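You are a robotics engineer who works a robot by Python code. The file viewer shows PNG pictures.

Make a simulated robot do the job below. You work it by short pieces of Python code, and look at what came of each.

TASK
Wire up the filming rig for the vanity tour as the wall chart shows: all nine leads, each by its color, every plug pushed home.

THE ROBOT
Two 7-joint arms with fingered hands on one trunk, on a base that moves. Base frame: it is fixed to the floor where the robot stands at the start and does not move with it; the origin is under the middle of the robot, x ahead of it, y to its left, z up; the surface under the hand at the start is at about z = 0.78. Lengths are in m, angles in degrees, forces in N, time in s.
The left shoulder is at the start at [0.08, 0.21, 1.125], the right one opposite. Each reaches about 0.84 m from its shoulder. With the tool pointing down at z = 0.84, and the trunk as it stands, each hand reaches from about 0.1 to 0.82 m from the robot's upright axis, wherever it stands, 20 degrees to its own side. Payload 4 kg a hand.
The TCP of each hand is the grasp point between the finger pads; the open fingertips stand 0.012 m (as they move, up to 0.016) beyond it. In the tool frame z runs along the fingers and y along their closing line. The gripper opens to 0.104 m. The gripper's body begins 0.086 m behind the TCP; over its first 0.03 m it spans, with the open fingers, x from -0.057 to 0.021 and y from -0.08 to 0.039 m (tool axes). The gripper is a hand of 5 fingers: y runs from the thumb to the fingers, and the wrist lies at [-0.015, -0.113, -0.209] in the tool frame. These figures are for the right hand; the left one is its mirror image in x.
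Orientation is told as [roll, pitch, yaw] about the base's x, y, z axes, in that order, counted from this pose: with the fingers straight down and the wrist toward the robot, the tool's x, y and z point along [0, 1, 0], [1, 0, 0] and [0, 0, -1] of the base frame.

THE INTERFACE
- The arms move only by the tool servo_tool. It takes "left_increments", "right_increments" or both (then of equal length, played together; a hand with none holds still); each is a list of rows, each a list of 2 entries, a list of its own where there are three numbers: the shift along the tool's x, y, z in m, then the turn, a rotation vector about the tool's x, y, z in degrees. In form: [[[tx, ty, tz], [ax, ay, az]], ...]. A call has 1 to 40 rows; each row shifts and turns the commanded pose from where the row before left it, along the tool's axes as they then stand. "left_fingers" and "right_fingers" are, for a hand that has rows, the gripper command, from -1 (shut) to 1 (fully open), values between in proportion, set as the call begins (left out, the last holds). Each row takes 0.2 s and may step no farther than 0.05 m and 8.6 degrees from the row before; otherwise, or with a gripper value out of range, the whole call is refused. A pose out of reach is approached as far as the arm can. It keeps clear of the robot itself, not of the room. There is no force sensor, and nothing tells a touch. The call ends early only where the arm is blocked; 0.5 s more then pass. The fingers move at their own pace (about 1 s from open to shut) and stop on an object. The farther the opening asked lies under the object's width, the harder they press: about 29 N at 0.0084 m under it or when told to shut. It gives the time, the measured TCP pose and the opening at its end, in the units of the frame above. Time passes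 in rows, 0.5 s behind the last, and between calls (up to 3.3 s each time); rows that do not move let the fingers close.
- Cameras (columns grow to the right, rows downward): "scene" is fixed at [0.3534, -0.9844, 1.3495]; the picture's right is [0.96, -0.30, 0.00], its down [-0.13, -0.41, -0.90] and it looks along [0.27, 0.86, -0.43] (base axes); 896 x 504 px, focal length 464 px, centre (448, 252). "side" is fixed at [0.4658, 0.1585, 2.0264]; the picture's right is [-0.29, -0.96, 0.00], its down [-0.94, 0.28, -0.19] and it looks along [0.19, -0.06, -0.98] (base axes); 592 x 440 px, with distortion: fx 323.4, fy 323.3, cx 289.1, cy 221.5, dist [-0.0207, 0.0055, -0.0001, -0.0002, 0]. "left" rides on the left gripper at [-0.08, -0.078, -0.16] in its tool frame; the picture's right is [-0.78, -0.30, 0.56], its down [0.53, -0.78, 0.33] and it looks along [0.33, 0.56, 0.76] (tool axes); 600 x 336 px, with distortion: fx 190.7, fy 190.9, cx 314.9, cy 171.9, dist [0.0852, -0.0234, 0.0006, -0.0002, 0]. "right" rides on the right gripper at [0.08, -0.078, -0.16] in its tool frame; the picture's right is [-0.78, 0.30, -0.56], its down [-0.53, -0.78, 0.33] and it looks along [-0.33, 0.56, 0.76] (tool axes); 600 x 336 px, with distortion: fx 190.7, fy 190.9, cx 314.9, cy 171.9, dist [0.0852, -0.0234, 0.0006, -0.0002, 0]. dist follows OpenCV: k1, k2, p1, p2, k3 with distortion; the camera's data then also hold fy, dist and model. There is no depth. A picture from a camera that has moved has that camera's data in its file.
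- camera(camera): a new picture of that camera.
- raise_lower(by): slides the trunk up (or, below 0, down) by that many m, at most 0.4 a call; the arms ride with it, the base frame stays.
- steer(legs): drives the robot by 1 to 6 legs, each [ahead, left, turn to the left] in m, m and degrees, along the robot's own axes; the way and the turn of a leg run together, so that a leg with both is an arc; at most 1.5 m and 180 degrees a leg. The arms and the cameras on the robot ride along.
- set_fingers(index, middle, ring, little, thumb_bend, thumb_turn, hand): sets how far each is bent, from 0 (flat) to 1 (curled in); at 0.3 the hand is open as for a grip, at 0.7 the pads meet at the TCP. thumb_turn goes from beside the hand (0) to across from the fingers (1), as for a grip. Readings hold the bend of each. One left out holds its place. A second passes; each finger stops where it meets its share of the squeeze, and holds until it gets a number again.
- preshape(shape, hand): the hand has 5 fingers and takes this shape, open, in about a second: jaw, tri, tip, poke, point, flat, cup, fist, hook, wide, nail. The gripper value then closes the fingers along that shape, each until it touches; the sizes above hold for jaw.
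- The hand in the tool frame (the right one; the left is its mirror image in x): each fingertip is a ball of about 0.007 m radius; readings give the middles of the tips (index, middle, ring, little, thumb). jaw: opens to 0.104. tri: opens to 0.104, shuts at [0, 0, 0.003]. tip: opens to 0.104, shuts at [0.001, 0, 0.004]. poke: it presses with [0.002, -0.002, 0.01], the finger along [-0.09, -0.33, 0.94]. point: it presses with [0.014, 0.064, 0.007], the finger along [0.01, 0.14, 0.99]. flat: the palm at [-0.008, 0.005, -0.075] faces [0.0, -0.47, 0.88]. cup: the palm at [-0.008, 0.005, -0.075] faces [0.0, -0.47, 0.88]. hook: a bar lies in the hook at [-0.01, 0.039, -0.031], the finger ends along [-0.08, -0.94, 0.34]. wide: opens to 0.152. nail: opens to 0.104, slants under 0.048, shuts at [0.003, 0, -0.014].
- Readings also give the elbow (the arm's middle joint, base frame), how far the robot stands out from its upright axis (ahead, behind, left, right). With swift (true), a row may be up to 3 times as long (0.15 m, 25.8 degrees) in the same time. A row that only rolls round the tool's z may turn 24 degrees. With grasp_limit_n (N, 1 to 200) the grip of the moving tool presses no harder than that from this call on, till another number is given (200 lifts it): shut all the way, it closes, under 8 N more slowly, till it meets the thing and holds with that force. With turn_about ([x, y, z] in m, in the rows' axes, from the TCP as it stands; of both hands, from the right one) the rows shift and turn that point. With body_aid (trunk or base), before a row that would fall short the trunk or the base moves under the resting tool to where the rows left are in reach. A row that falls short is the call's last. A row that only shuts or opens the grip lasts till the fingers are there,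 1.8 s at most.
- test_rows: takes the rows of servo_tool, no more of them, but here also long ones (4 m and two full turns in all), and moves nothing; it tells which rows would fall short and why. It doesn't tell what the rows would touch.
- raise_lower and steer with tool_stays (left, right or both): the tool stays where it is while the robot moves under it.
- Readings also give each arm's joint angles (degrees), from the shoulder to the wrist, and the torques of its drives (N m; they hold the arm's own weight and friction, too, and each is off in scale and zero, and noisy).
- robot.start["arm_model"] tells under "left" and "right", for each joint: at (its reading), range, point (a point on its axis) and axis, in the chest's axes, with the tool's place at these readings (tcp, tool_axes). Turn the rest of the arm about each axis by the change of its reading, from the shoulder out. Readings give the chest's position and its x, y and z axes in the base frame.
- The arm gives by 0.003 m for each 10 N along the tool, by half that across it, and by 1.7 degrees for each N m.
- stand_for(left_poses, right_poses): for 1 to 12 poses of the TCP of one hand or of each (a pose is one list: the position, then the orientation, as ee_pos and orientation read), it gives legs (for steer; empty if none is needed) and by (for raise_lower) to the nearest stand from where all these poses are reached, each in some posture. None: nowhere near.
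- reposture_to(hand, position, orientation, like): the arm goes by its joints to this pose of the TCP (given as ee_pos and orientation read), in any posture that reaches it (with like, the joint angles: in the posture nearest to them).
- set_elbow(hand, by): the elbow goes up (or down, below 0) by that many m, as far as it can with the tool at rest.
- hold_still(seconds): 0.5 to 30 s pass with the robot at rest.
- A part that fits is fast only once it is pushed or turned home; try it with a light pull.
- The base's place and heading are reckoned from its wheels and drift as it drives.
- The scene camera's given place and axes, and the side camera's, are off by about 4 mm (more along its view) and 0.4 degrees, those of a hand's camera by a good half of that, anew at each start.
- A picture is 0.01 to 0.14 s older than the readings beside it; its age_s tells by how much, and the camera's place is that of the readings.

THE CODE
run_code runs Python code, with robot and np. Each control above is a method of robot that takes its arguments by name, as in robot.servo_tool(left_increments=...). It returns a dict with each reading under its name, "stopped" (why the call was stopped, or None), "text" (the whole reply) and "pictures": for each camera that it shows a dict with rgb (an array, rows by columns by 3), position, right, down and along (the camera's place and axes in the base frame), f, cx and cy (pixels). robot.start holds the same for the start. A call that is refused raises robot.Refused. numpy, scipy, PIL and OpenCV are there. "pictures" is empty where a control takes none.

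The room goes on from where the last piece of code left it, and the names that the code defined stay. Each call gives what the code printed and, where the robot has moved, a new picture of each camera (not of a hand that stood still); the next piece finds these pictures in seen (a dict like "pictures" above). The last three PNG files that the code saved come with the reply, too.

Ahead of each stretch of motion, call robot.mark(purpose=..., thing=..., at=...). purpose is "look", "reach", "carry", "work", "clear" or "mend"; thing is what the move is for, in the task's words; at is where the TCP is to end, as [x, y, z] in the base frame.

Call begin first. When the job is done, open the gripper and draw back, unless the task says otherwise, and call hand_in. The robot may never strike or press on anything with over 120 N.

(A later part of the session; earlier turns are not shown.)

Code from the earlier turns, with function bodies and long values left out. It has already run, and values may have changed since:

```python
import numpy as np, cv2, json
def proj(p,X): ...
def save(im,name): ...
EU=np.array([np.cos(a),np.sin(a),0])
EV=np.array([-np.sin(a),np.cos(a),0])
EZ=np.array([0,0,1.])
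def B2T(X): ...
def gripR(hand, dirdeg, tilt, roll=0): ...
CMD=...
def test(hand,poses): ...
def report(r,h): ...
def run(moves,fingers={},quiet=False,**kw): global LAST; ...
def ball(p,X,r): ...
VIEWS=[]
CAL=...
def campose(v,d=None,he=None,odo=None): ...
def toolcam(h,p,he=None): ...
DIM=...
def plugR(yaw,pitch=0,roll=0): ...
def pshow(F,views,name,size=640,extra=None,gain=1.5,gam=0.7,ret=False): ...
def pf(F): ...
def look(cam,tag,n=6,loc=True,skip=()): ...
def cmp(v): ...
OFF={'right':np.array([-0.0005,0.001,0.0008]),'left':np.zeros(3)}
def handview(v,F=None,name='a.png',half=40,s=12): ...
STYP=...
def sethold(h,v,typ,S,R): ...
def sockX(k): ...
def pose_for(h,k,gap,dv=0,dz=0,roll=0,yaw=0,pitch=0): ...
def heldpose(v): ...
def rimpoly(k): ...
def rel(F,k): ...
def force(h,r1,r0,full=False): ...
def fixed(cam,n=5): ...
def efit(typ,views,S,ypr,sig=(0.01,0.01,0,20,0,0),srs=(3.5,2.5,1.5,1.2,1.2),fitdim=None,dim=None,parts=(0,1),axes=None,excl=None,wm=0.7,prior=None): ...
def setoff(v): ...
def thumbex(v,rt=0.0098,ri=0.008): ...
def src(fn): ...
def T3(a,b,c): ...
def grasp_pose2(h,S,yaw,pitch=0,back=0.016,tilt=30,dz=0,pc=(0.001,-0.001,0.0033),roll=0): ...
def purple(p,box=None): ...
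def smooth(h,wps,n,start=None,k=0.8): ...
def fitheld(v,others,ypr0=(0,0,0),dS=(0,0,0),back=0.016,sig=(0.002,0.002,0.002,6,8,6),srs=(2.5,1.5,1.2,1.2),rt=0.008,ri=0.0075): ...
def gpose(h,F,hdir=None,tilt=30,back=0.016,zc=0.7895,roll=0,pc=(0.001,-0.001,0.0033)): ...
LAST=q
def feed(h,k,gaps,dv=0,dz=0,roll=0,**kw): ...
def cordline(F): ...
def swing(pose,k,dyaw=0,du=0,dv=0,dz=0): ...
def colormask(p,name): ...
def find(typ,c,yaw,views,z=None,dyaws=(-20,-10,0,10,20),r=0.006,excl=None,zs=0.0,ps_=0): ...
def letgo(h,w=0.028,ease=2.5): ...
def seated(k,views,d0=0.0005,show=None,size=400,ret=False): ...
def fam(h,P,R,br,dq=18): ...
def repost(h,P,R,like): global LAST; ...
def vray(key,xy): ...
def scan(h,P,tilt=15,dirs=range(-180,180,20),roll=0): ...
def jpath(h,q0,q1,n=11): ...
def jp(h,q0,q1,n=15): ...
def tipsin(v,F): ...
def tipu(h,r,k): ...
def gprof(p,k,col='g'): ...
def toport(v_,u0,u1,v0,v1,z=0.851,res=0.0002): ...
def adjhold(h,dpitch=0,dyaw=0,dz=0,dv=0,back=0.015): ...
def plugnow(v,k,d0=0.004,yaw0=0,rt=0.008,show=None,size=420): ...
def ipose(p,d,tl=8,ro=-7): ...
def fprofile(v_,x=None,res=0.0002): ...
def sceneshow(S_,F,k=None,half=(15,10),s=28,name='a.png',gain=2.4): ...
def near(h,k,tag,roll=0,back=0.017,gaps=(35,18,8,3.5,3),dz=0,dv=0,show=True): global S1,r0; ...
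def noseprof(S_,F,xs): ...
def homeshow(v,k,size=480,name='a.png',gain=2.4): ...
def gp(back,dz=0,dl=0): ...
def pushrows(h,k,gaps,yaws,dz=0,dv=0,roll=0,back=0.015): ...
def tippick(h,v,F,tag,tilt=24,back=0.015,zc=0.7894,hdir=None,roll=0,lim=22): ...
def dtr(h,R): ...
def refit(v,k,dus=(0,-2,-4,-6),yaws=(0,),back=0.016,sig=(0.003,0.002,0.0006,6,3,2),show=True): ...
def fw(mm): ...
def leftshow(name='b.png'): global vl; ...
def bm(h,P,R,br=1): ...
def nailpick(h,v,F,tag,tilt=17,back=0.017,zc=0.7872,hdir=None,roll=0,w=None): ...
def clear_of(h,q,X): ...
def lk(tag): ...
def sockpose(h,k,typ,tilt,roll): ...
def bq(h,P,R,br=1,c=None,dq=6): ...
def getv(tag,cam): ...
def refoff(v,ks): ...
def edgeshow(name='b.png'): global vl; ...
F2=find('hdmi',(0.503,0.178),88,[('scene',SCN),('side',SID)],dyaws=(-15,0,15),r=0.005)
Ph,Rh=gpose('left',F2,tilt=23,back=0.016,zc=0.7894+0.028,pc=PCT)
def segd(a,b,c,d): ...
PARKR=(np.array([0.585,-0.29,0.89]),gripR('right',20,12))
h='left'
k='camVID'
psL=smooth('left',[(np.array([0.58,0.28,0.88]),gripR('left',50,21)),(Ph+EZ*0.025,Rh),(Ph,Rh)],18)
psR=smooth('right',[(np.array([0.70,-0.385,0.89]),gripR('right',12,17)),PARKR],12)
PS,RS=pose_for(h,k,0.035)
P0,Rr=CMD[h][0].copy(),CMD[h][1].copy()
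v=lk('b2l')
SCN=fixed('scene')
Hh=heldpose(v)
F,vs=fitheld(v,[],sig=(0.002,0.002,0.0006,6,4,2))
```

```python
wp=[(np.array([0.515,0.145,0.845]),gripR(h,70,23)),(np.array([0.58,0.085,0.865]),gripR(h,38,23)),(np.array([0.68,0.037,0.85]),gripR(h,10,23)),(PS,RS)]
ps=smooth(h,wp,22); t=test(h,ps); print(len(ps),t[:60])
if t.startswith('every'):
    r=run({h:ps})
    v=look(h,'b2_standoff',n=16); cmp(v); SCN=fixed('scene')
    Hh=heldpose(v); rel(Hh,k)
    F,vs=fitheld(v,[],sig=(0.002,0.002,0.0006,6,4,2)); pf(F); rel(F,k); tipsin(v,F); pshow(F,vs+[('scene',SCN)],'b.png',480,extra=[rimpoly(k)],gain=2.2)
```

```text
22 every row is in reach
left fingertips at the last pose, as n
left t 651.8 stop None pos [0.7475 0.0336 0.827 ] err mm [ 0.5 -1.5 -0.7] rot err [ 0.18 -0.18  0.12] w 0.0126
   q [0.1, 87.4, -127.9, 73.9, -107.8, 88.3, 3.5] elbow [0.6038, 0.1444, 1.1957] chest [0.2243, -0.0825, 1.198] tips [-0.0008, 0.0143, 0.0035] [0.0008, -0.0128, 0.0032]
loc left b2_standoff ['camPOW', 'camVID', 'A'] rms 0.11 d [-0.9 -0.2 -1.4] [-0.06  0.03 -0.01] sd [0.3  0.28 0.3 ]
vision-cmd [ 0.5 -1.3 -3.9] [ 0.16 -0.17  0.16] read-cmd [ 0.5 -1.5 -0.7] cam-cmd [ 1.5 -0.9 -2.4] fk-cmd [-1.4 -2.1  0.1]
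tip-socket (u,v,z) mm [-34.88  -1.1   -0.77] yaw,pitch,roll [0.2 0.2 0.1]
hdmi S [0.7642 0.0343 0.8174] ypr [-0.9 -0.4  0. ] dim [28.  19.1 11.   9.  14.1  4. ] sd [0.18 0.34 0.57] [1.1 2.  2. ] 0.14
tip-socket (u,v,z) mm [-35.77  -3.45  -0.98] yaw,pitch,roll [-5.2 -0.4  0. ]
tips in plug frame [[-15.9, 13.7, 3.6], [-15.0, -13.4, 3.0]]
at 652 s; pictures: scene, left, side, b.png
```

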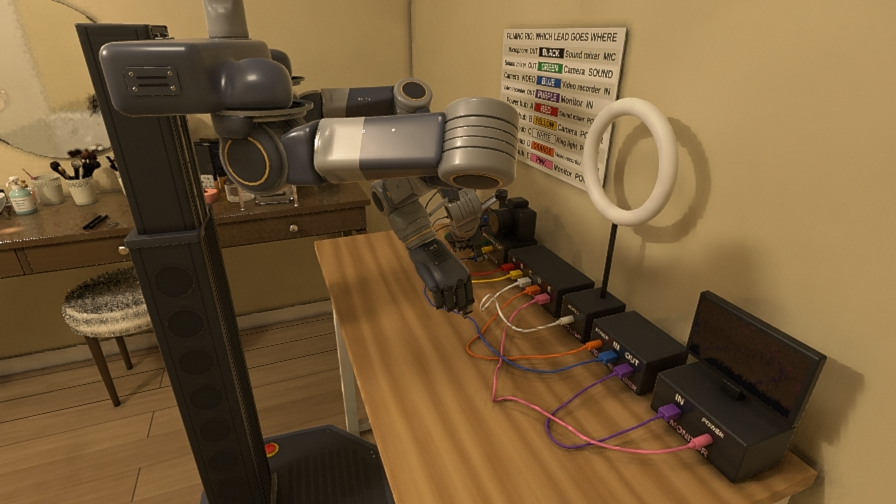

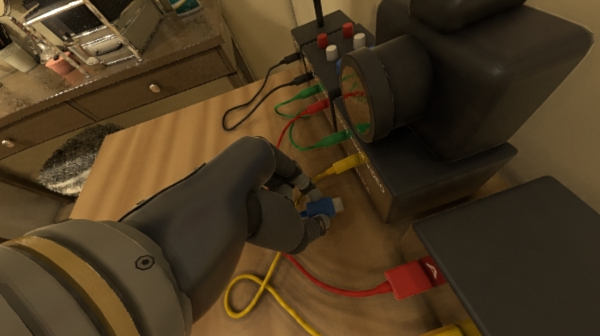

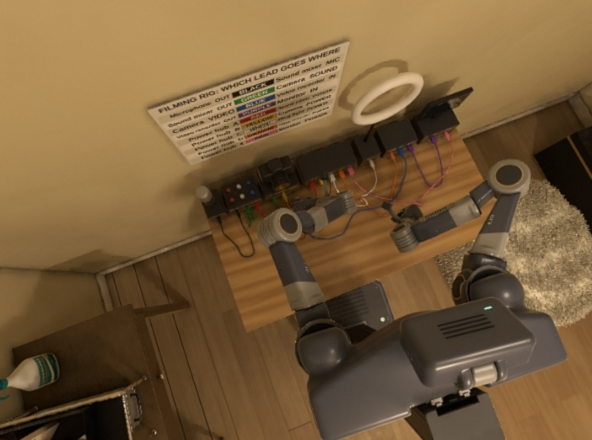

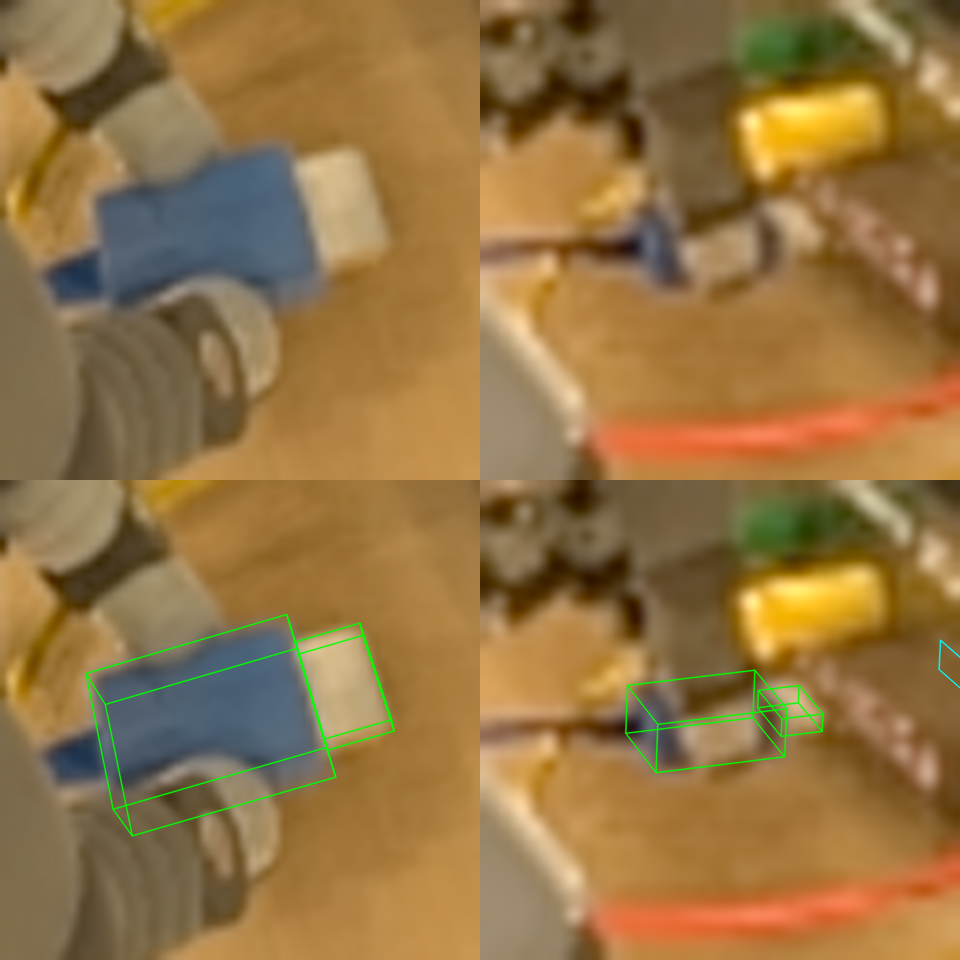

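```python
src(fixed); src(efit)
SCN=fixed('scene',24) if 'n' in fixed.__code__.co_varnames else fixed('scene')
for kk in ('camPOW','A','B','C'):
    Fx=efit(STYP[kk],[('scene',SCN)],sockX(kk),[CAL['ang'],0,0],sig=(0.003,0.0001,0.003,0,0,0),srs=(2,1.5,1.2),axes=[EU,EV,EZ],parts=(0,)); print(kk,np.round(B2T(Fx['S']-sockX(kk))*1e3,1),Fx['sc'])
print(refoff(v,['camPOW','A','camSND']))
```

```text
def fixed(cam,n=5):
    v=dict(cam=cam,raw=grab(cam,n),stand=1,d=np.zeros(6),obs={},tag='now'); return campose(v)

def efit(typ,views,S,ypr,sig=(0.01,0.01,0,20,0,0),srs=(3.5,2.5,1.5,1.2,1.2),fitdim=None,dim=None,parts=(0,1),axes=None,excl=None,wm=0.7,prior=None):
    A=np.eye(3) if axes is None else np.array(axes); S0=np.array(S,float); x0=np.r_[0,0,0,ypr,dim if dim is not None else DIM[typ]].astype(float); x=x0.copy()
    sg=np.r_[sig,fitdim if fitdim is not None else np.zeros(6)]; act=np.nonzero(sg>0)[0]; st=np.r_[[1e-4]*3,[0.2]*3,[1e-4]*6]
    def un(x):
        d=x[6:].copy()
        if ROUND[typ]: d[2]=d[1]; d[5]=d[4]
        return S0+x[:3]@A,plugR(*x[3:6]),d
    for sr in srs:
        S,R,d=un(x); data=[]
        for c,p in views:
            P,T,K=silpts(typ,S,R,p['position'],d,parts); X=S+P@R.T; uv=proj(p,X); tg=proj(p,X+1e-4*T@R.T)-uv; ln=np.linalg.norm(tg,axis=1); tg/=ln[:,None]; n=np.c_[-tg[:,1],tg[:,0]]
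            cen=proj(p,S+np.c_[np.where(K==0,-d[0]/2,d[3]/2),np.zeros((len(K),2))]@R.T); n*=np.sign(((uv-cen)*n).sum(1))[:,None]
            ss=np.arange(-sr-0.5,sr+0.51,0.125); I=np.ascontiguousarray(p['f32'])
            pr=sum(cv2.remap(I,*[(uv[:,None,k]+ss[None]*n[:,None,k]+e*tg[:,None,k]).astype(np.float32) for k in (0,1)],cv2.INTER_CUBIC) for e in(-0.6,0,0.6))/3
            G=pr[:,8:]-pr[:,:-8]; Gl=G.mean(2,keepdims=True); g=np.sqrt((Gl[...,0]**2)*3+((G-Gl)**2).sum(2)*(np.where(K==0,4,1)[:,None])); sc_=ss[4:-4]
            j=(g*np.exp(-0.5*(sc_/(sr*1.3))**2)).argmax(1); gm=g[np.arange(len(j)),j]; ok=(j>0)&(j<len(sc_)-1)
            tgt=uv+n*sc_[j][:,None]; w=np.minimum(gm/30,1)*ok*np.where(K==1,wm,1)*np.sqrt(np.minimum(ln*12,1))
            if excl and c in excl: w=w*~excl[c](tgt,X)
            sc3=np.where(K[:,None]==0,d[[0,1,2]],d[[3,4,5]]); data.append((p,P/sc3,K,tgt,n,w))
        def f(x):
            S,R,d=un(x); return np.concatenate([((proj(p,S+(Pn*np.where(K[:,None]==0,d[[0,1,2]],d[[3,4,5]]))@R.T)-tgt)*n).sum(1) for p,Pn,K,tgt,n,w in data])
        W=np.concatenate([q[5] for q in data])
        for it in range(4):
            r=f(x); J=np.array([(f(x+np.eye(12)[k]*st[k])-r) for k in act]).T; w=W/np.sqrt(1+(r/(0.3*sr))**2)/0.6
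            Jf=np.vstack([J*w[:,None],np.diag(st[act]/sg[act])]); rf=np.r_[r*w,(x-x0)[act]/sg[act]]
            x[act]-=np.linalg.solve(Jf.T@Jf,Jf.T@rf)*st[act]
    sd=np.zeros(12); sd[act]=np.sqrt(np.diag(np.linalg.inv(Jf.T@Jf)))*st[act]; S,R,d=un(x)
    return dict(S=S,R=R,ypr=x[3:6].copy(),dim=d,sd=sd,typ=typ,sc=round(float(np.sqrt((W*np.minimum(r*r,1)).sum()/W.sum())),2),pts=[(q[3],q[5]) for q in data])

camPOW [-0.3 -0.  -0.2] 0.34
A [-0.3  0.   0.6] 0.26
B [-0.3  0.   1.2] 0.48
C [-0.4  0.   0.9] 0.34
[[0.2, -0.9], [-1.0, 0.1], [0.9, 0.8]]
at 652 s; pictures: none, as the robot has not moved
```

```python
p=campose(v); d=F['S']-p['position']; d/=np.linalg.norm(d); print('ray',np.round(B2T(d),2))
ims=[]
for dzz in (0,1.5,3):
    Fx=dict(F); Fx['S']=F['S']+d*(dzz*1e-3/d[2])+EZ*0.0007
    ims.append(pshow(Fx,[('scene',SCN)],None,480,gain=1.8,ret=True))
save(np.hstack(ims),'a.png')
# centroid of the shell
I=SCN['f32']; c=proj(SCN,np.array([F['S']+F['R'][:,0]*0.0055+EZ*0.0007]))[0]; print(c)
x0,y0=int(c[0])-4,int(c[1])-4; print(x0,y0); print(np.round(I[y0:y0+9,x0:x0+10,2]).astype(int))
c2=proj(SCN,np.array([F['S']-F['R'][:,0]*s+EZ*0.0007 for s in (0.028,0.036,0.044)])); print(c2)
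x0,y0=int(c2[2][0])-1,int(c2[2][1])-4; print(x0,y0); print(np.round(I[y0:y0+9,x0:x0+10,0]).astype(int))
```

```text
ray [ 0.02  0.39 -0.92]
[485.424  256.4871]
481 252
[[ 5 10 40 10  0 10 10  4  3  3]
 [10  0  9  1  1 20 11 19 11 10]
 [ 9  0  8  9 13 12 18 28 15 14]
 [ 3  8 27 43 42 31 14 26 21 27]
 [16 24 16 33 48 47 19  7 14 25]
 [36 35  9 16 40 42 38 14  9 25]
 [35 40 13 15 31 28 26  6 14 15]
 [33 37 12 15 23 12  7  1  4  4]
 [21 20 11 20 21 14 11  6  6  4]]
[[473.3028 257.9594]
 [470.3827 258.3141]
 [467.4526 258.67  ]]
466 254
[[ 78  74  72  72  80 101  93  83  53  59]
 [ 79  75  72  85  91  82  79  50  35  47]
 [ 81  78  71  64  63  62  63  43  27  32]
 [ 79  77  65  52  58  54  41  26  31  23]
 [ 51  40  36  30  25  20  11  11  31  21]
 [ 88  50  56  51  36  32  28  26  30  19]
 [ 97  67  68  66  66  64  60  56  40  24]
 [ 69  76  71  70  67  64  61  60  51  36]
 [ 74  79  73  74  69  66  64  61  60  59]]
at 652 s; pictures: a.png
```

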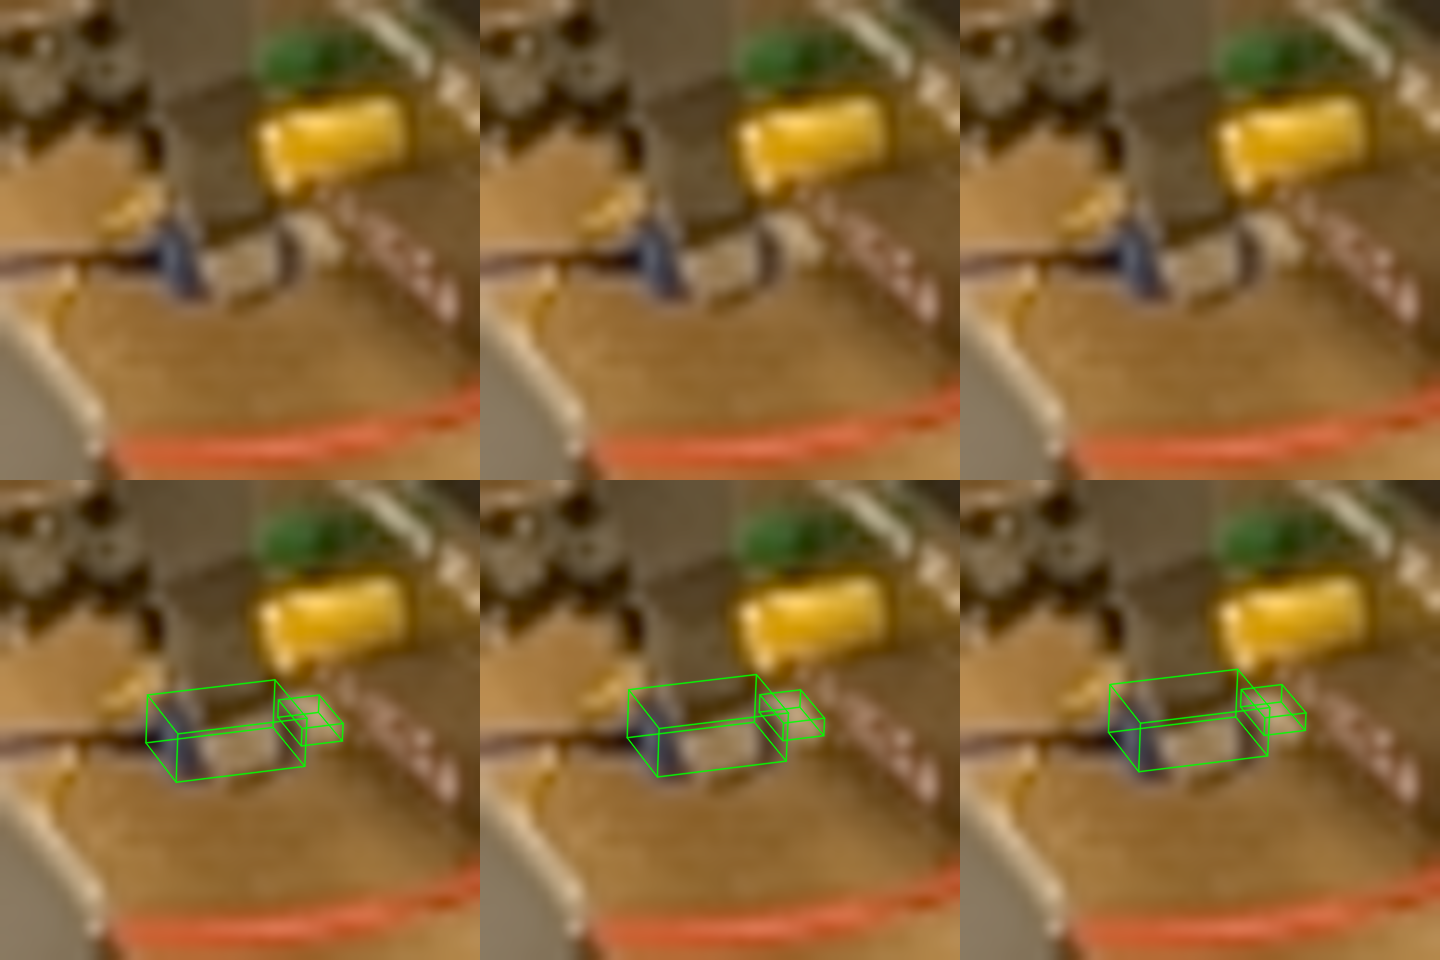

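```python
sethold(h,v,'hdmi',F['S'],plugR(F['ypr'][0],0,0)); setoff(v); OFF[h][:2]*=0.6; print(OFF[h])
r0=run({h:[swing(pose_for(h,k,g*1e-3,dv*1e-3),k,y) for g,dv,y in [(29,-3.5,-4),(19,-1.5,-2),(10,0,-0.5),(4,0,0),(3.2,0,0)]]})
v=look(h,'b2_mouth',n=16); cmp(v); SCN=fixed('scene',16)
F,vs=fitheld(v,[],sig=(0.002,0.002,0.0004,5,2,2)); pf(F); rel(F,k); tipsin(v,F); print(refoff(v,['camPOW','A']))
Fx=dict(F); pshow(F,vs+[('scene',SCN)],'b.png',480,extra=[rimpoly(k)],gain=2.4)
```

```text
[ 0.0003 -0.0008 -0.0039]
left t 653.4 stop None pos [0.7794 0.0356 0.8263] err mm [-0.1 -2.5 -2.4] rot err [ 0.07  0.31 -0.19] w 0.0126
   q [-2.3, 85.7, -126.6, 62.4, -104.9, 89.1, -1.8] elbow [0.6045, 0.1297, 1.1883] chest [0.2244, -0.0825, 1.198] tips [-0.0008, 0.0143, 0.0035] [0.0, -0.0125, 0.0031]
no labels
vision-cmd [ 0.8 -1.9 -3. ] [ 0.15  0.29 -0.2 ] read-cmd [-0.1 -2.5 -2.4] cam-cmd [ 0.8 -1.9 -3. ] fk-cmd [-2.3 -3.2  0.3]
hdmi S [0.7977 0.0385 0.819 ] ypr [5.6 0.3 0.2] dim [28.  19.1 11.   9.  14.1  4. ] sd [0.24 0.32 0.39] [1.2 1.7 2. ] 0.23
tip-socket (u,v,z) mm [-2.03 -0.78  0.79] yaw,pitch,roll [1.2 0.3 0.2]
tips in plug frame [[-16.4, 13.8, 3.9], [-15.5, -13.0, 3.7]]
[[1.0, 0.3], [1.4, 0.2]]
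at 654 s; pictures: scene, left, side, b.png
```

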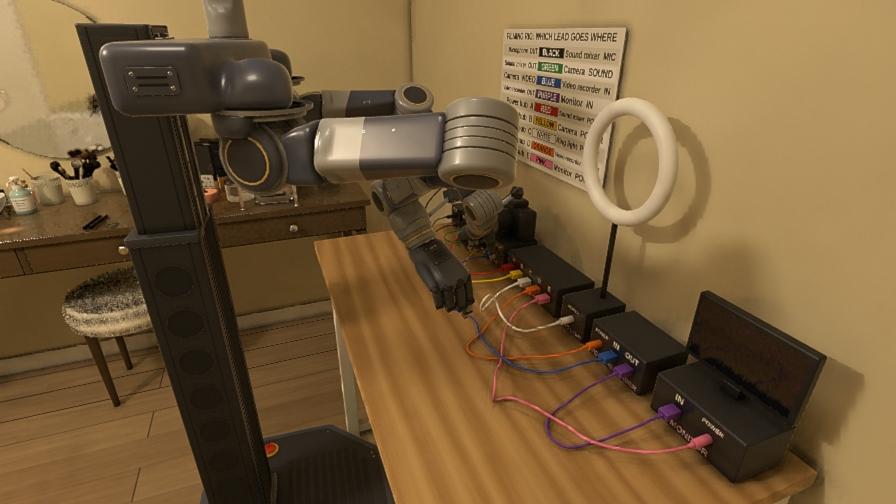

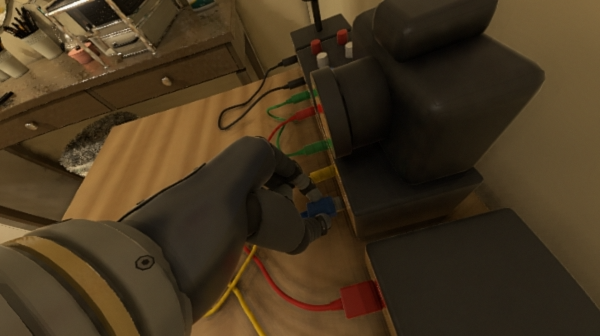

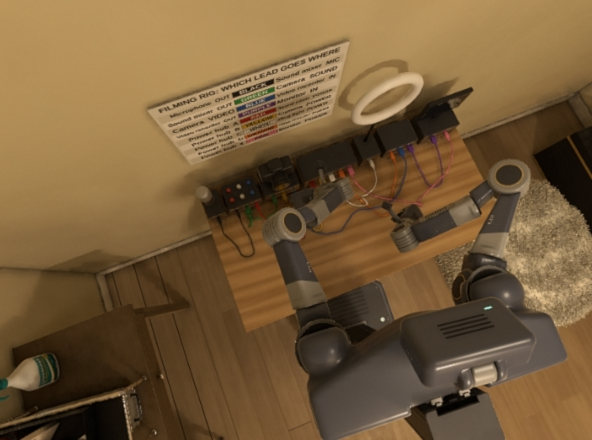

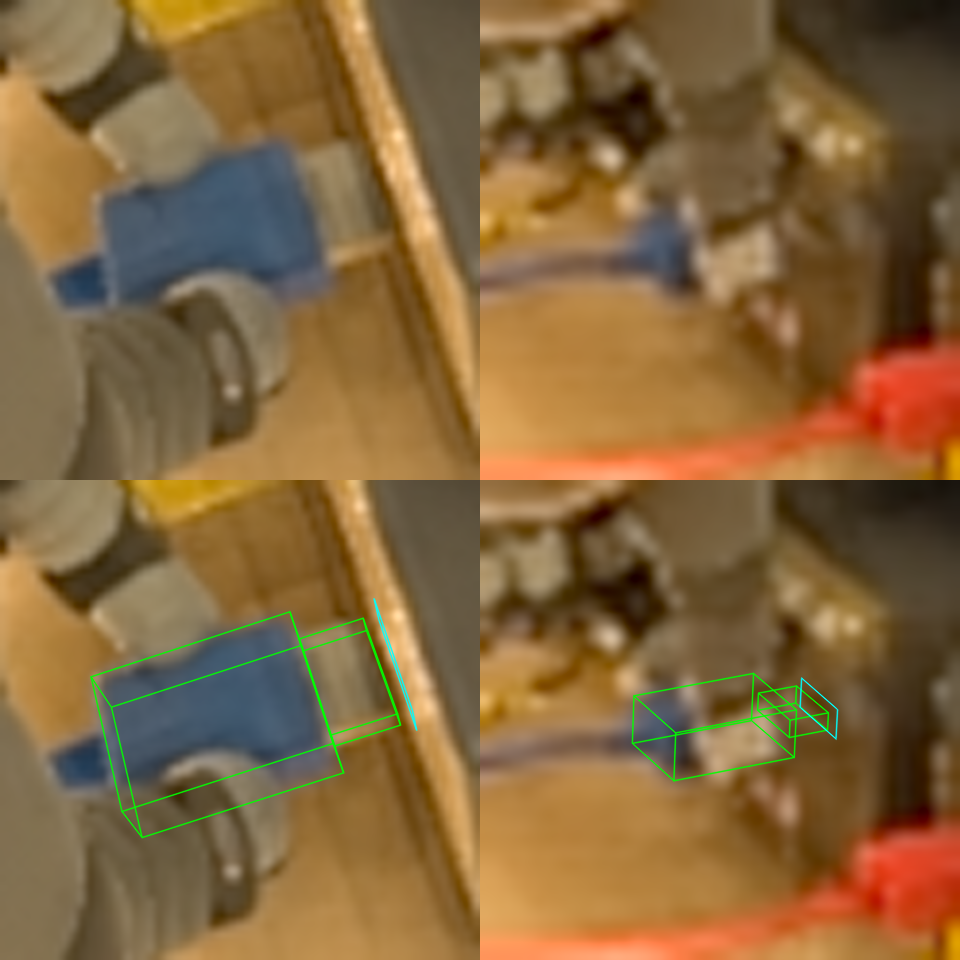

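```python
vs0=[x for x in VIEWS if x['tag']=='b2_standoff'][-1]; v['d']=vs0['d'].copy(); cmp(v)
F,vs=fitheld(v,[],sig=(0.002,0.002,0.0004,5,2,2)); pf(F); rel(F,k); print(refoff(v,['camPOW','A']))
I=SCN['f32']; c2=proj(SCN,np.array([F['S']-F['R'][:,0]*s+EZ*0.0007 for s in (0.028,0.036,0.044)])); print(c2)
x0,y0=int(c2[2][0])-1,int(c2[2][1])-4; print(x0,y0); print(np.round(I[y0:y0+9,x0:x0+10,0]).astype(int))
```

```text
vision-cmd [-0.2 -2.3 -4.4] [ 0.09  0.33 -0.21] read-cmd [-0.1 -2.5 -2.4] cam-cmd [ 0.8 -1.9 -3. ] fk-cmd [-2.3 -3.2  0.3]
hdmi S [0.7967 0.0382 0.8176] ypr [5.6 0.2 0.1] dim [28.  19.1 11.   9.  14.1  4. ] sd [0.23 0.33 0.39] [1.2 1.7 2. ] 0.23
tip-socket (u,v,z) mm [-3.03 -1.   -0.65] yaw,pitch,roll [1.2 0.2 0.1]
[[2.2, -0.9], [0.9, -0.1]]
[[484.9429 256.2616]
 [482.2005 256.7803]
 [479.4455 257.3014]]
478 253
[[64 63 60 56 52 52 42 28 22 28]
 [62 63 62 59 53 47 34 26 21 24]
 [59 59 59 58 53 43 31 22 19 16]
 [43 40 38 38 30 25 20 17 19 13]
 [40 42 42 41 33 31 29 25 22 16]
 [59 61 61 61 58 57 59 52 32 20]
 [65 67 67 67 66 64 63 61 49 37]
 [68 68 68 68 67 67 66 64 59 54]
 [66 66 66 66 64 65 65 63 60 55]]
at 654 s; pictures: none, as the robot has not moved
```

```python
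robot.mark(purpose='work',thing='blue plug into camera VIDEO',at=[float(x) for x in np.round(pose_for(h,k,-0.009)[0],3)])
r=run({h:[pose_for(h,k,g*1e-3,dv*1e-3,dz*1e-3) for g,dv,dz in [(2,0.9,0.2),(0.5,1,0.2),(-1,1,0.3),(-2.7,1.1,0.4),(-4.3,1.2,0.5)]]}); force(h,r,r0)
v=look(h,'b2_in',n=16,loc=False); v['d']=vs0['d']*0.8; cmp(v); SCN=fixed('scene',16)
F,vs=fitheld(v,[],dS=(-1,0,0),sig=(0.003,0.002,0.0004,5,2,2)); pf(F); rel(F,k); tipsin(v,F); print(refoff(v,['camPOW','A']))
pshow(F,vs+[('scene',SCN)],'b.png',480,extra=[rimpoly(k)],gain=2.4)
```

```text
left t 655.0 stop None pos [0.7848 0.0365 0.8269] err mm [-2.1 -3.4 -2.3] rot err [ 0.15  0.42 -0.29] w 0.0126
   q [-2.4, 85.5, -126.7, 60.9, -104.9, 88.7, -3.1] elbow [0.6, 0.1314, 1.1885] chest [0.224, -0.0831, 1.1972] tips [-0.0008, 0.0143, 0.0035] [-0.0001, -0.0138, 0.0028]
hand pushes (u,v,z) N [3.8 0.3 0. ] resid [-0.22  0.57 -0.14 -0.4   0.13 -0.01 -0.  ]
vision-cmd [-2.4 -3.1 -4.4] [ 0.1   0.46 -0.29] read-cmd [-2.1 -3.4 -2.3] cam-cmd [-1.6 -2.7 -3.3] fk-cmd [-3.7 -3.4 -1. ]
hdmi S [0.8012 0.039  0.8181] ypr [4.7 0.8 0.1] dim [28.  19.1 11.   9.  14.1  4. ] sd [0.21 0.33 0.39] [1.3 1.8 2. ] 0.3
tip-socket (u,v,z) mm [ 1.49 -0.63 -0.1 ] yaw,pitch,roll [0.3 0.8 0.1]
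tips in plug frame [[-15.8, 13.6, 4.1], [-14.5, -14.5, 4.2]]
[[0.9, -0.9], [-0.3, -0.6]]
at 655 s; pictures: scene, left, side, b.png
```

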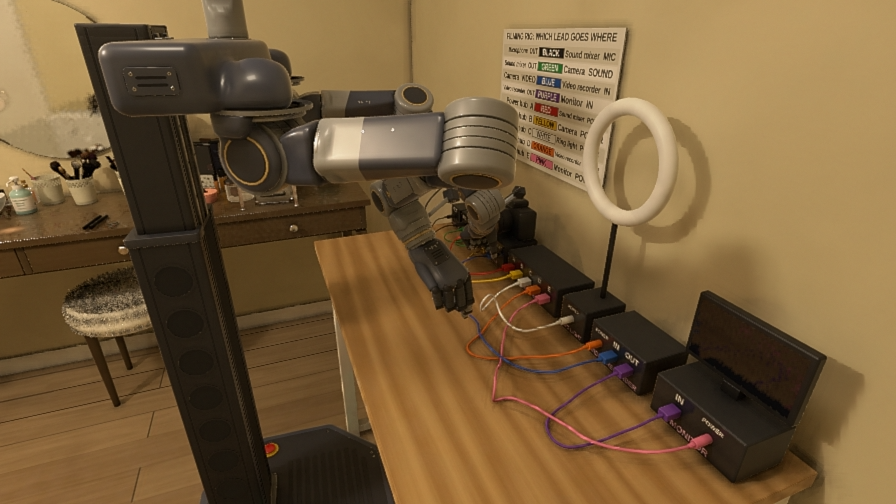

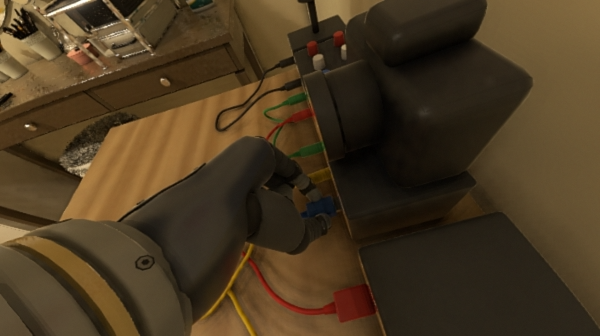

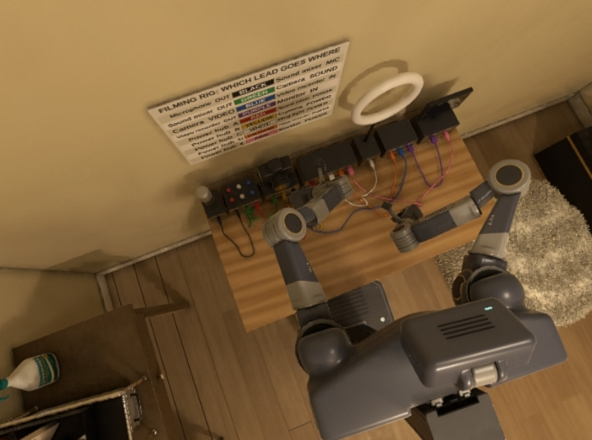

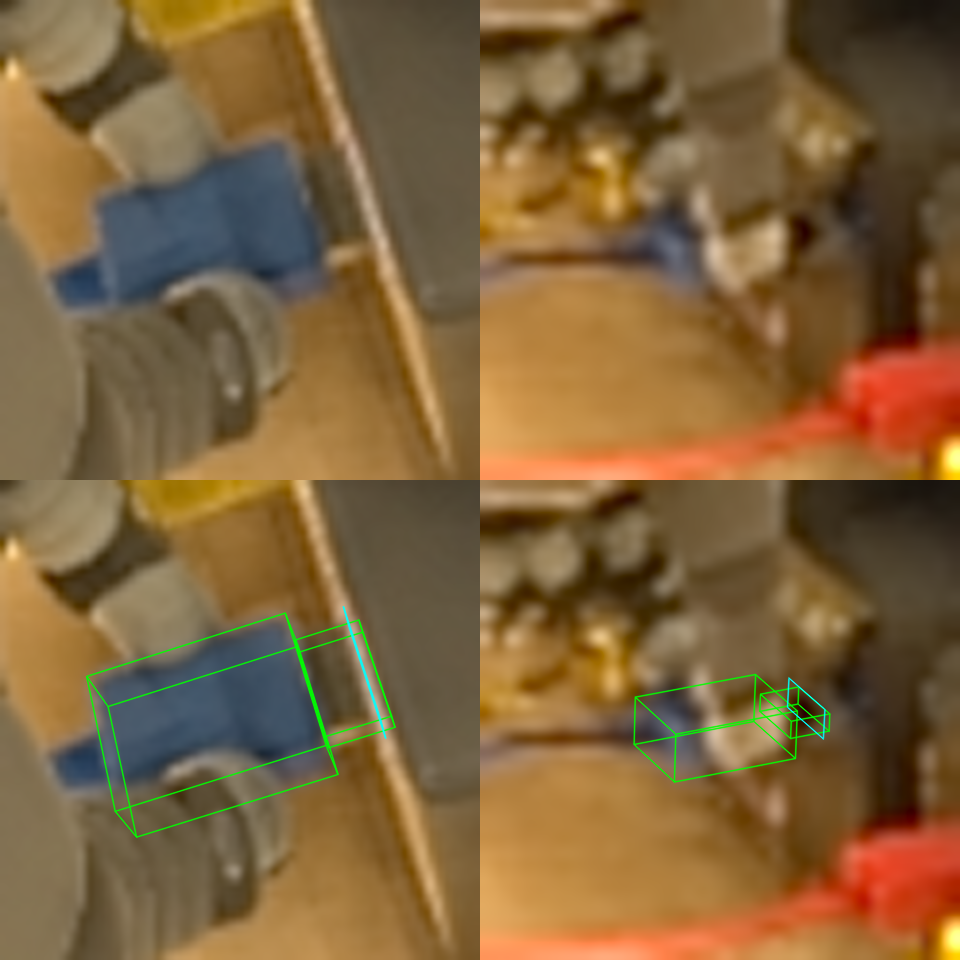

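```python
r=run({h:[swing(pose_for(h,k,g*1e-3,dv*1e-3,dz*1e-3),k,y) for g,dv,dz,y in [(-5.5,1.4,0.5,0.3),(-7,1.6,0.5,0.8),(-8.5,1.8,0.6,1.3)]]}); force(h,r,r0)
v=look(h,'b2_in2',n=16,loc=False); v['d']=vs0['d']*0.8; cmp(v); SCN=fixed('scene',16)
F,vs=fitheld(v,[],dS=(-1,0,0),sig=(0.003,0.002,0.0004,5,2,2)); pf(F); rel(F,k); tipsin(v,F); print(refoff(v,['camPOW','A']))
pshow(F,vs+[('scene',SCN)],'b.png',480,extra=[rimpoly(k)],gain=2.4)
```

```text
left t 655.8 stop None pos [0.7875 0.0366 0.8274] err mm [-3.6 -3.8 -1.9] rot err [-0.11  0.17 -0.19] w 0.0126
   q [-2.8, 85.2, -126.2, 59.2, -104.2, 89.0, -3.4] elbow [0.6006, 0.1293, 1.1851] chest [0.2237, -0.0826, 1.1978] tips [-0.0008, 0.0143, 0.0035] [0.0008, -0.0127, 0.0035]
hand pushes (u,v,z) N [6.9 0.1 0.3] resid [-0.11  0.78 -0.12 -0.45  0.14 -0.01 -0.03]
vision-cmd [-3.9 -3.5 -3.5] [-0.17  0.26 -0.16] read-cmd [-3.6 -3.8 -1.9] cam-cmd [-3.1 -3.1 -2.4] fk-cmd [-5.2 -4.3  0.1]
hdmi S [0.8037 0.0393 0.8192] ypr [ 6.  -0.  -0.1] dim [28.  19.1 11.   9.  14.1  4. ] sd [0.29 0.39 0.39] [1.5 1.9 2. ] 0.21
tip-socket (u,v,z) mm [ 4.01 -0.33  0.88] yaw,pitch,roll [ 1.7 -0.  -0.1]
tips in plug frame [[-15.7, 13.8, 3.8], [-15.0, -13.2, 2.9]]
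[[0.6, -0.3], [-0.2, -0.2]]
at 656 s; pictures: scene, side, b.png
```

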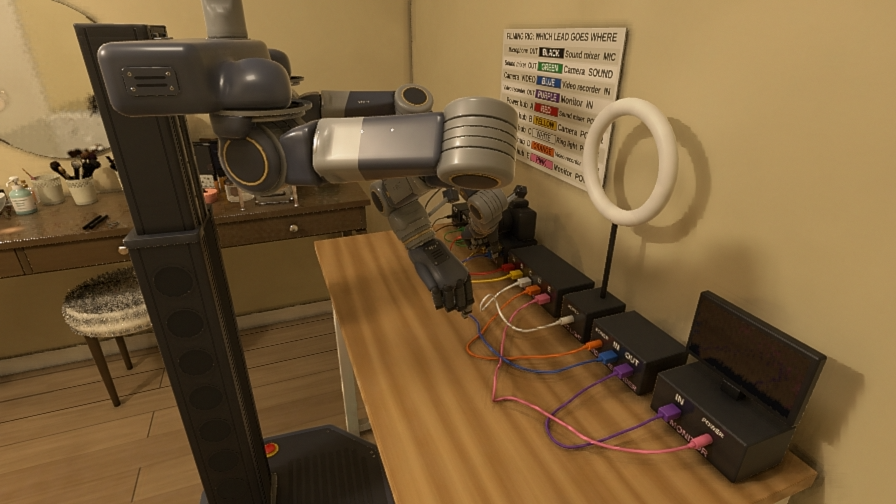

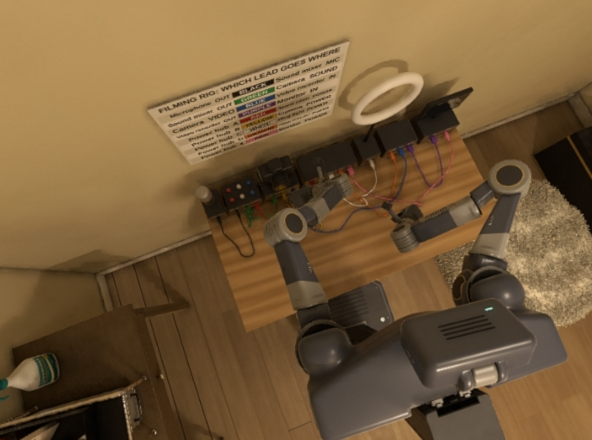

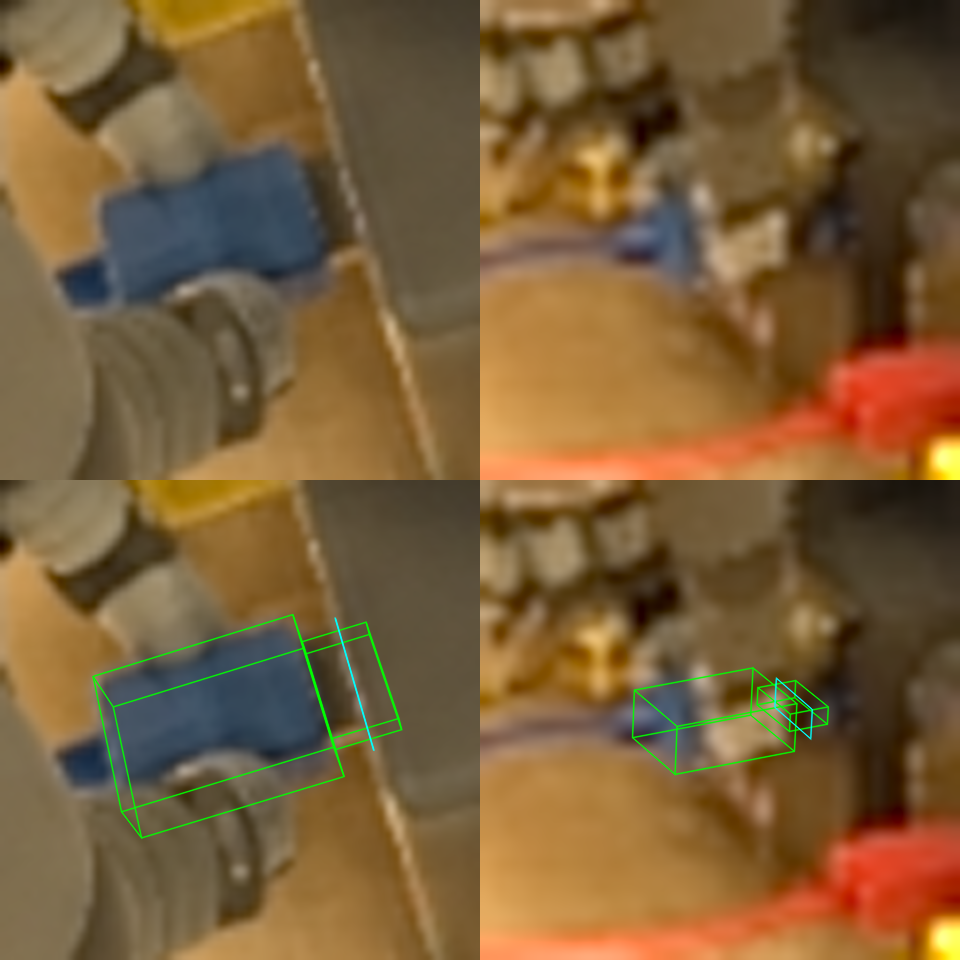

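```python
rows=[swing(pose_for(h,k,g*1e-3,dv*1e-3,dz*1e-3),k,y) for g,dv,dz,y in [(-10.3,2,0.1,1.6),(-12,2.3,-0.1,2),(-14,2.6,-0.1,2.3),(-16,2.9,0,2.6),(-18,3.1,0.1,2.9),(-19.5,3.3,0.2,3.1)]]
r=run({h:rows}); force(h,r,r0)
v=look(h,'b2_home',n=16,loc=False); v['d']=vs0['d']*0.8; cmp(v); SCN=fixed('scene',16)
F,vs=fitheld(v,[],dS=(-2,0,0),sig=(0.003,0.002,0.0004,5,2,2)); pf(F); rel(F,k); tipsin(v,F); print(refoff(v,['camPOW','A']))
Fi=dict(typ=STYP[k],S=sockX(k),R=plugR(CAL['ang'],0,0),dim=np.array(DIM[STYP[k]])); pshow(Fi,vs+[('scene',SCN)],'b.png',520,gain=2.6)
```

```text
left t 657.2 stop None pos [0.7938 0.0387 0.828 ] err mm [-8.  -4.  -0.9] rot err [-0.11  0.58  0.11] w 0.0126
   q [-3.9, 84.2, -125.8, 54.7, -103.0, 89.5, -5.1] elbow [0.604, 0.1229, 1.1784] chest [0.2229, -0.0837, 1.1981] tips [0.0, 0.0138, 0.0045] [0.0031, -0.0124, 0.0017]
hand pushes (u,v,z) N [15.9  1.1 -2.4] resid [-0.12  1.06 -0.26 -0.44  0.18 -0.03 -0.02]
vision-cmd [-7.7 -4.2 -3.6] [-0.13  0.74  0.17] read-cmd [-8.  -4.  -0.9] cam-cmd [-6.9 -3.9 -2.5] fk-cmd [-8.3 -5.8 -0.1]
hdmi S [0.8068 0.0406 0.8185] ypr [ 5.7 -0.8 -0.1] dim [28.  19.1 11.   9.  14.1  4. ] sd [0.34 0.49 0.4 ] [1.6 1.9 2. ] 0.6
tip-socket (u,v,z) mm [7.27 0.68 0.05] yaw,pitch,roll [ 1.4 -0.8 -0.1]
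tips in plug frame [[-12.9, 13.1, 2.6], [-13.6, -13.4, 3.7]]
[[-2.3, 0.4], [-0.5, -0.2]]
at 657 s; pictures: scene, left, side, b.png
```

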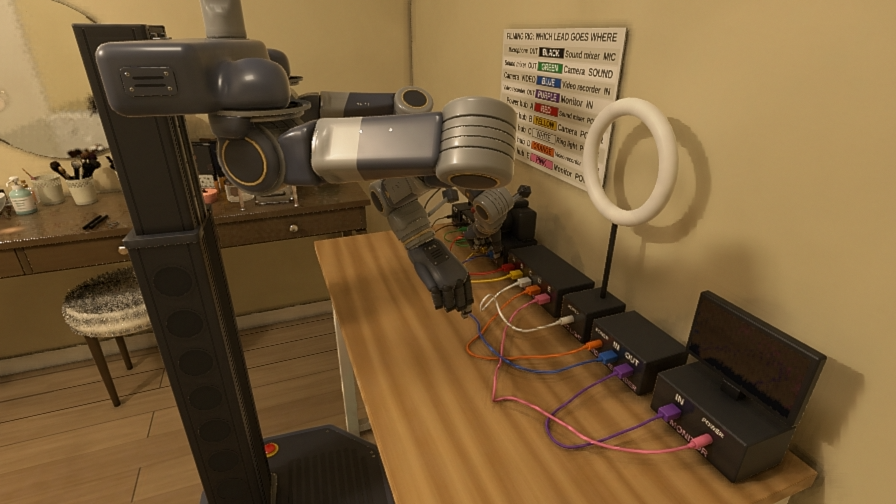

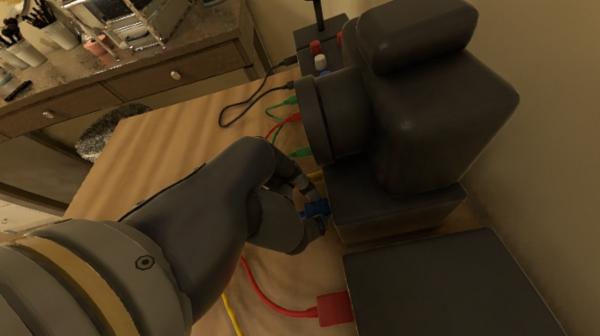

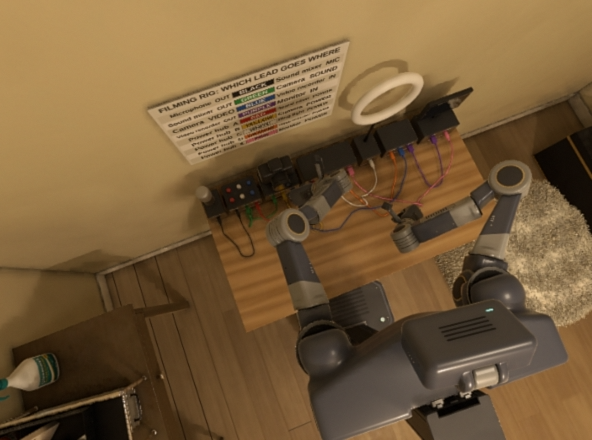

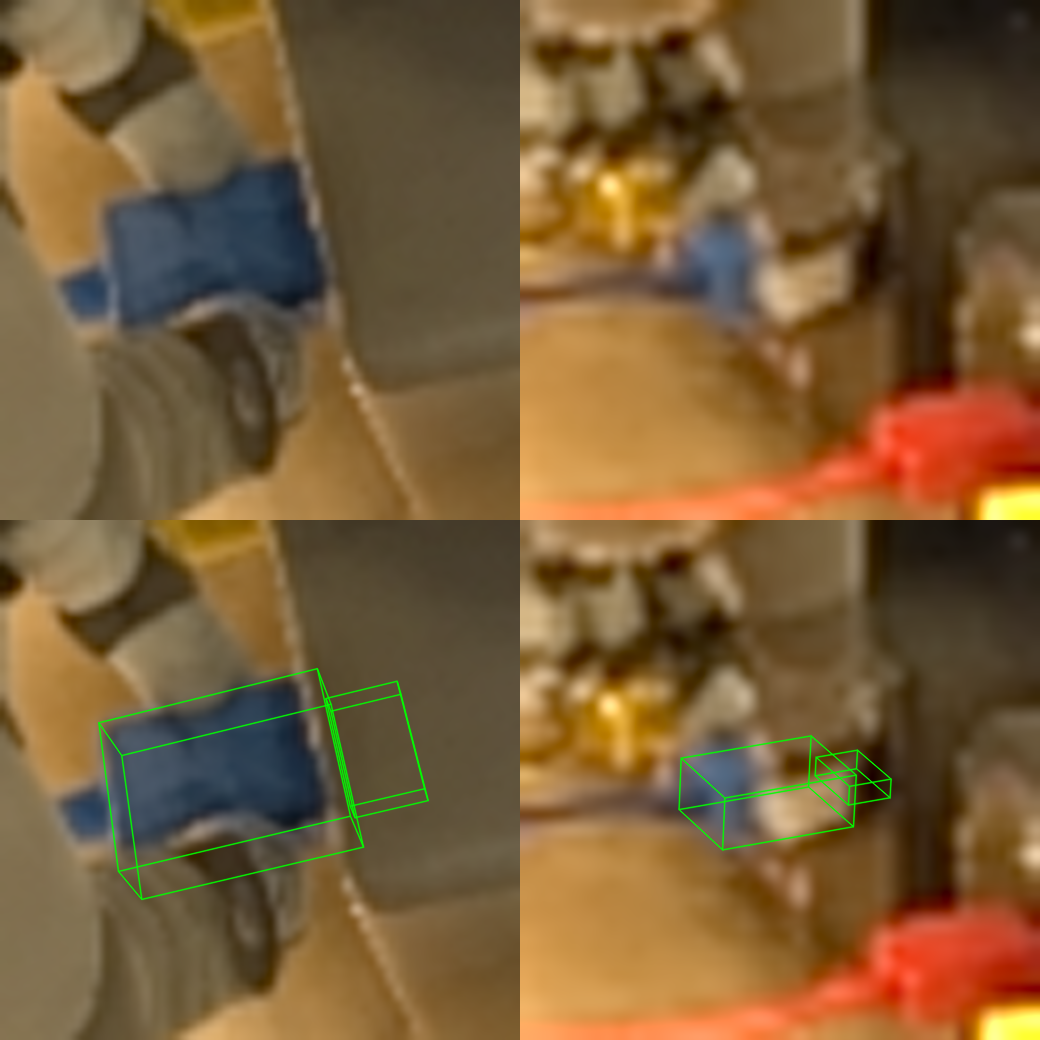

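```python
def relief(Fi,zb=0.0007):
    I=SCN['f32']; c2=proj(SCN,np.array([Fi['S']-Fi['R'][:,0]*s+EZ*zb for s in (0.028,0.036,0.044)])); print(np.round(c2,2).tolist())
    x0,y0=int(c2[2][0])-1,int(c2[2][1])-4; print(x0,y0); print(np.round(I[y0:y0+9,x0:x0+11,0]).astype(int)); print(np.round(I[y0:y0+9,x0:x0+11,2]-0.5*I[y0:y0+9,x0:x0+11,0]).astype(int))
relief(Fi)
# fit with the hidden shoulder left out
tx=thumbex(v,0.009); tc=toolcam(h,v['raw']); b=ball(tc,np.array(v['read'][h+'_fingertips'][0]),0.0075); cc=b.mean(0); rr=np.linalg.norm(b-cc,axis=1).mean()
ex=lambda uv,X: tx(uv,X)|(np.linalg.norm(uv-cc,axis=1)<rr)|((X-sockX(k))@EU>-0.005)
Fx=efit('hdmi',vs,sockX(k),[CAL['ang'],0,0],sig=(0.003,0.002,0.0003,5,0,0),srs=(2,1.5,1.2),axes=[EU,EV,EZ],parts=(0,),excl={h:ex}); pf(Fx); rel(Fx,k)
```

```text
[[488.79, 255.0], [486.04, 255.48], [483.28, 255.96]]
482 251
[[65 83 64 64 68 54 43 33 21 22 35]
 [54 74 52 42 55 39 38 27 21 21 29]
 [44 46 38 39 59 34 26 26 21 20 24]
 [43 37 32 36 43 29 20 17 20 18 19]
 [30 27 26 26 23 19 14 12 22 19 21]
 [38 37 36 31 23 19 16 17 24 21 23]
 [54 52 52 50 47 42 36 31 28 25 23]
 [55 57 57 56 50 46 41 37 33 32 35]
 [63 60 60 57 51 46 43 41 36 29 35]]
[[-28 -22 -28 -22 -12  -7   3  10  10   9   8]
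 [-24 -16 -24 -21 -10  -3  14  21  23  20  14]
 [-17 -16 -17 -13   3   4  16  26  28  25  18]
 [ -5  -6  -6  -2   7   9  15  21  25  22  14]
 [ -3  -2  -1   2   4   7  11  15  22  18  11]
 [ -3  -3  -1  -1  -2   0   4  11  18  16  10]
 [ -8  -8  -7  -6  -5  -4   0   6  12  13   6]
 [-16 -15 -14 -13 -13 -12  -9  -3   4   7   5]
 [-16 -16 -16 -16 -17 -16 -14 -10  -6  -6  -4]]
hdmi S [0.8084 0.0408 0.8183] ypr [5.1 0.  0. ] dim [28.  19.1 11.   9.  14.1  4. ] sd [0.37 0.69 0.3 ] [1.9 0.  0. ] 0.07
tip-socket (u,v,z) mm [8.84 0.63 0.01] yaw,pitch,roll [ 0.8 -0.   0. ]
at 657 s; pictures: none, as the robot has not moved
```

```python
rows=[swing(pose_for(h,k,g*1e-3,dv*1e-3,dz*1e-3),k,y) for g,dv,dz,y in [(-16,2.7,0,2.6),(-12,1.8,-0.2,1.8),(-9,1.1,-0.3,1.2),(-6.8,0.7,-0.3,0.8)]]
r=run({h:rows}); force(h,r,r0)
v=look(h,'b2_pull',n=16,loc=False); v['d']=vs0['d']*0.8; cmp(v); SCN=fixed('scene',16); vs=[(h,campose(v))]
def homefit(v,k):
    h=v['cam']; tx=thumbex(v,0.009); tc=toolcam(h,v['raw']); b=ball(tc,np.array(v['read'][h+'_fingertips'][0]),0.0075); cc=b.mean(0); rr=np.linalg.norm(b-cc,axis=1).mean()
    ex=lambda uv,X: tx(uv,X)|(np.linalg.norm(uv-cc,axis=1)<rr)|((X-sockX(k))@EU>-0.005)
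    Fx=efit(STYP[k],[(h,campose(v))],sockX(k),[CAL['ang'],0,0],sig=(0.003,0.002,0.0003,5,0,0),srs=(2,1.5,1.2),axes=[EU,EV,EZ],parts=(0,),excl={h:ex}); print(k,Fx['sc'],end=' '); rel(Fx,k); return Fx
Fx=homefit(v,k); homefit(v,'A'); tipsin(v,Fx)
pshow(Fi,vs+[('scene',SCN)],'b.png',520,gain=2.6)
```

```text
left t 658.8 stop None pos [0.7913 0.0382 0.8249] err mm [ 1.8 -1.1 -3.5] rot err [ 0.14 -0.09  0.  ] w 0.0129
   q [-2.8, 85.1, -126.6, 59.2, -104.7, 88.6, -3.1] elbow [0.6015, 0.1268, 1.1823] chest [0.2247, -0.0842, 1.1983] tips [-0.0013, 0.0136, 0.004] [-0.0015, -0.0138, 0.0031]
hand pushes (u,v,z) N [-1.2  1.8 -0.4] resid [ 0.31  0.67 -0.13  0.35  0.11 -0.07  0.15]
vision-cmd [ 1.2 -0.8 -5.1] [ 0.16 -0.03  0.  ] read-cmd [ 1.8 -1.1 -3.5] cam-cmd [ 2.  -0.5 -4. ] fk-cmd [-1.  -3.5 -0.1]
camVID 0.11 tip-socket (u,v,z) mm [ 9.28  0.39 -0.  ] yaw,pitch,roll [ 2.3 -0.   0. ]
A 0.23 tip-socket (u,v,z) mm [9.46 0.12 0.06] yaw,pitch,roll [-0.3 -0.   0. ]
tips in plug frame [[-16.4, 14.1, 1.9], [-14.8, -13.3, 2.6]]
at 659 s; pictures: scene, left, side, b.png
```

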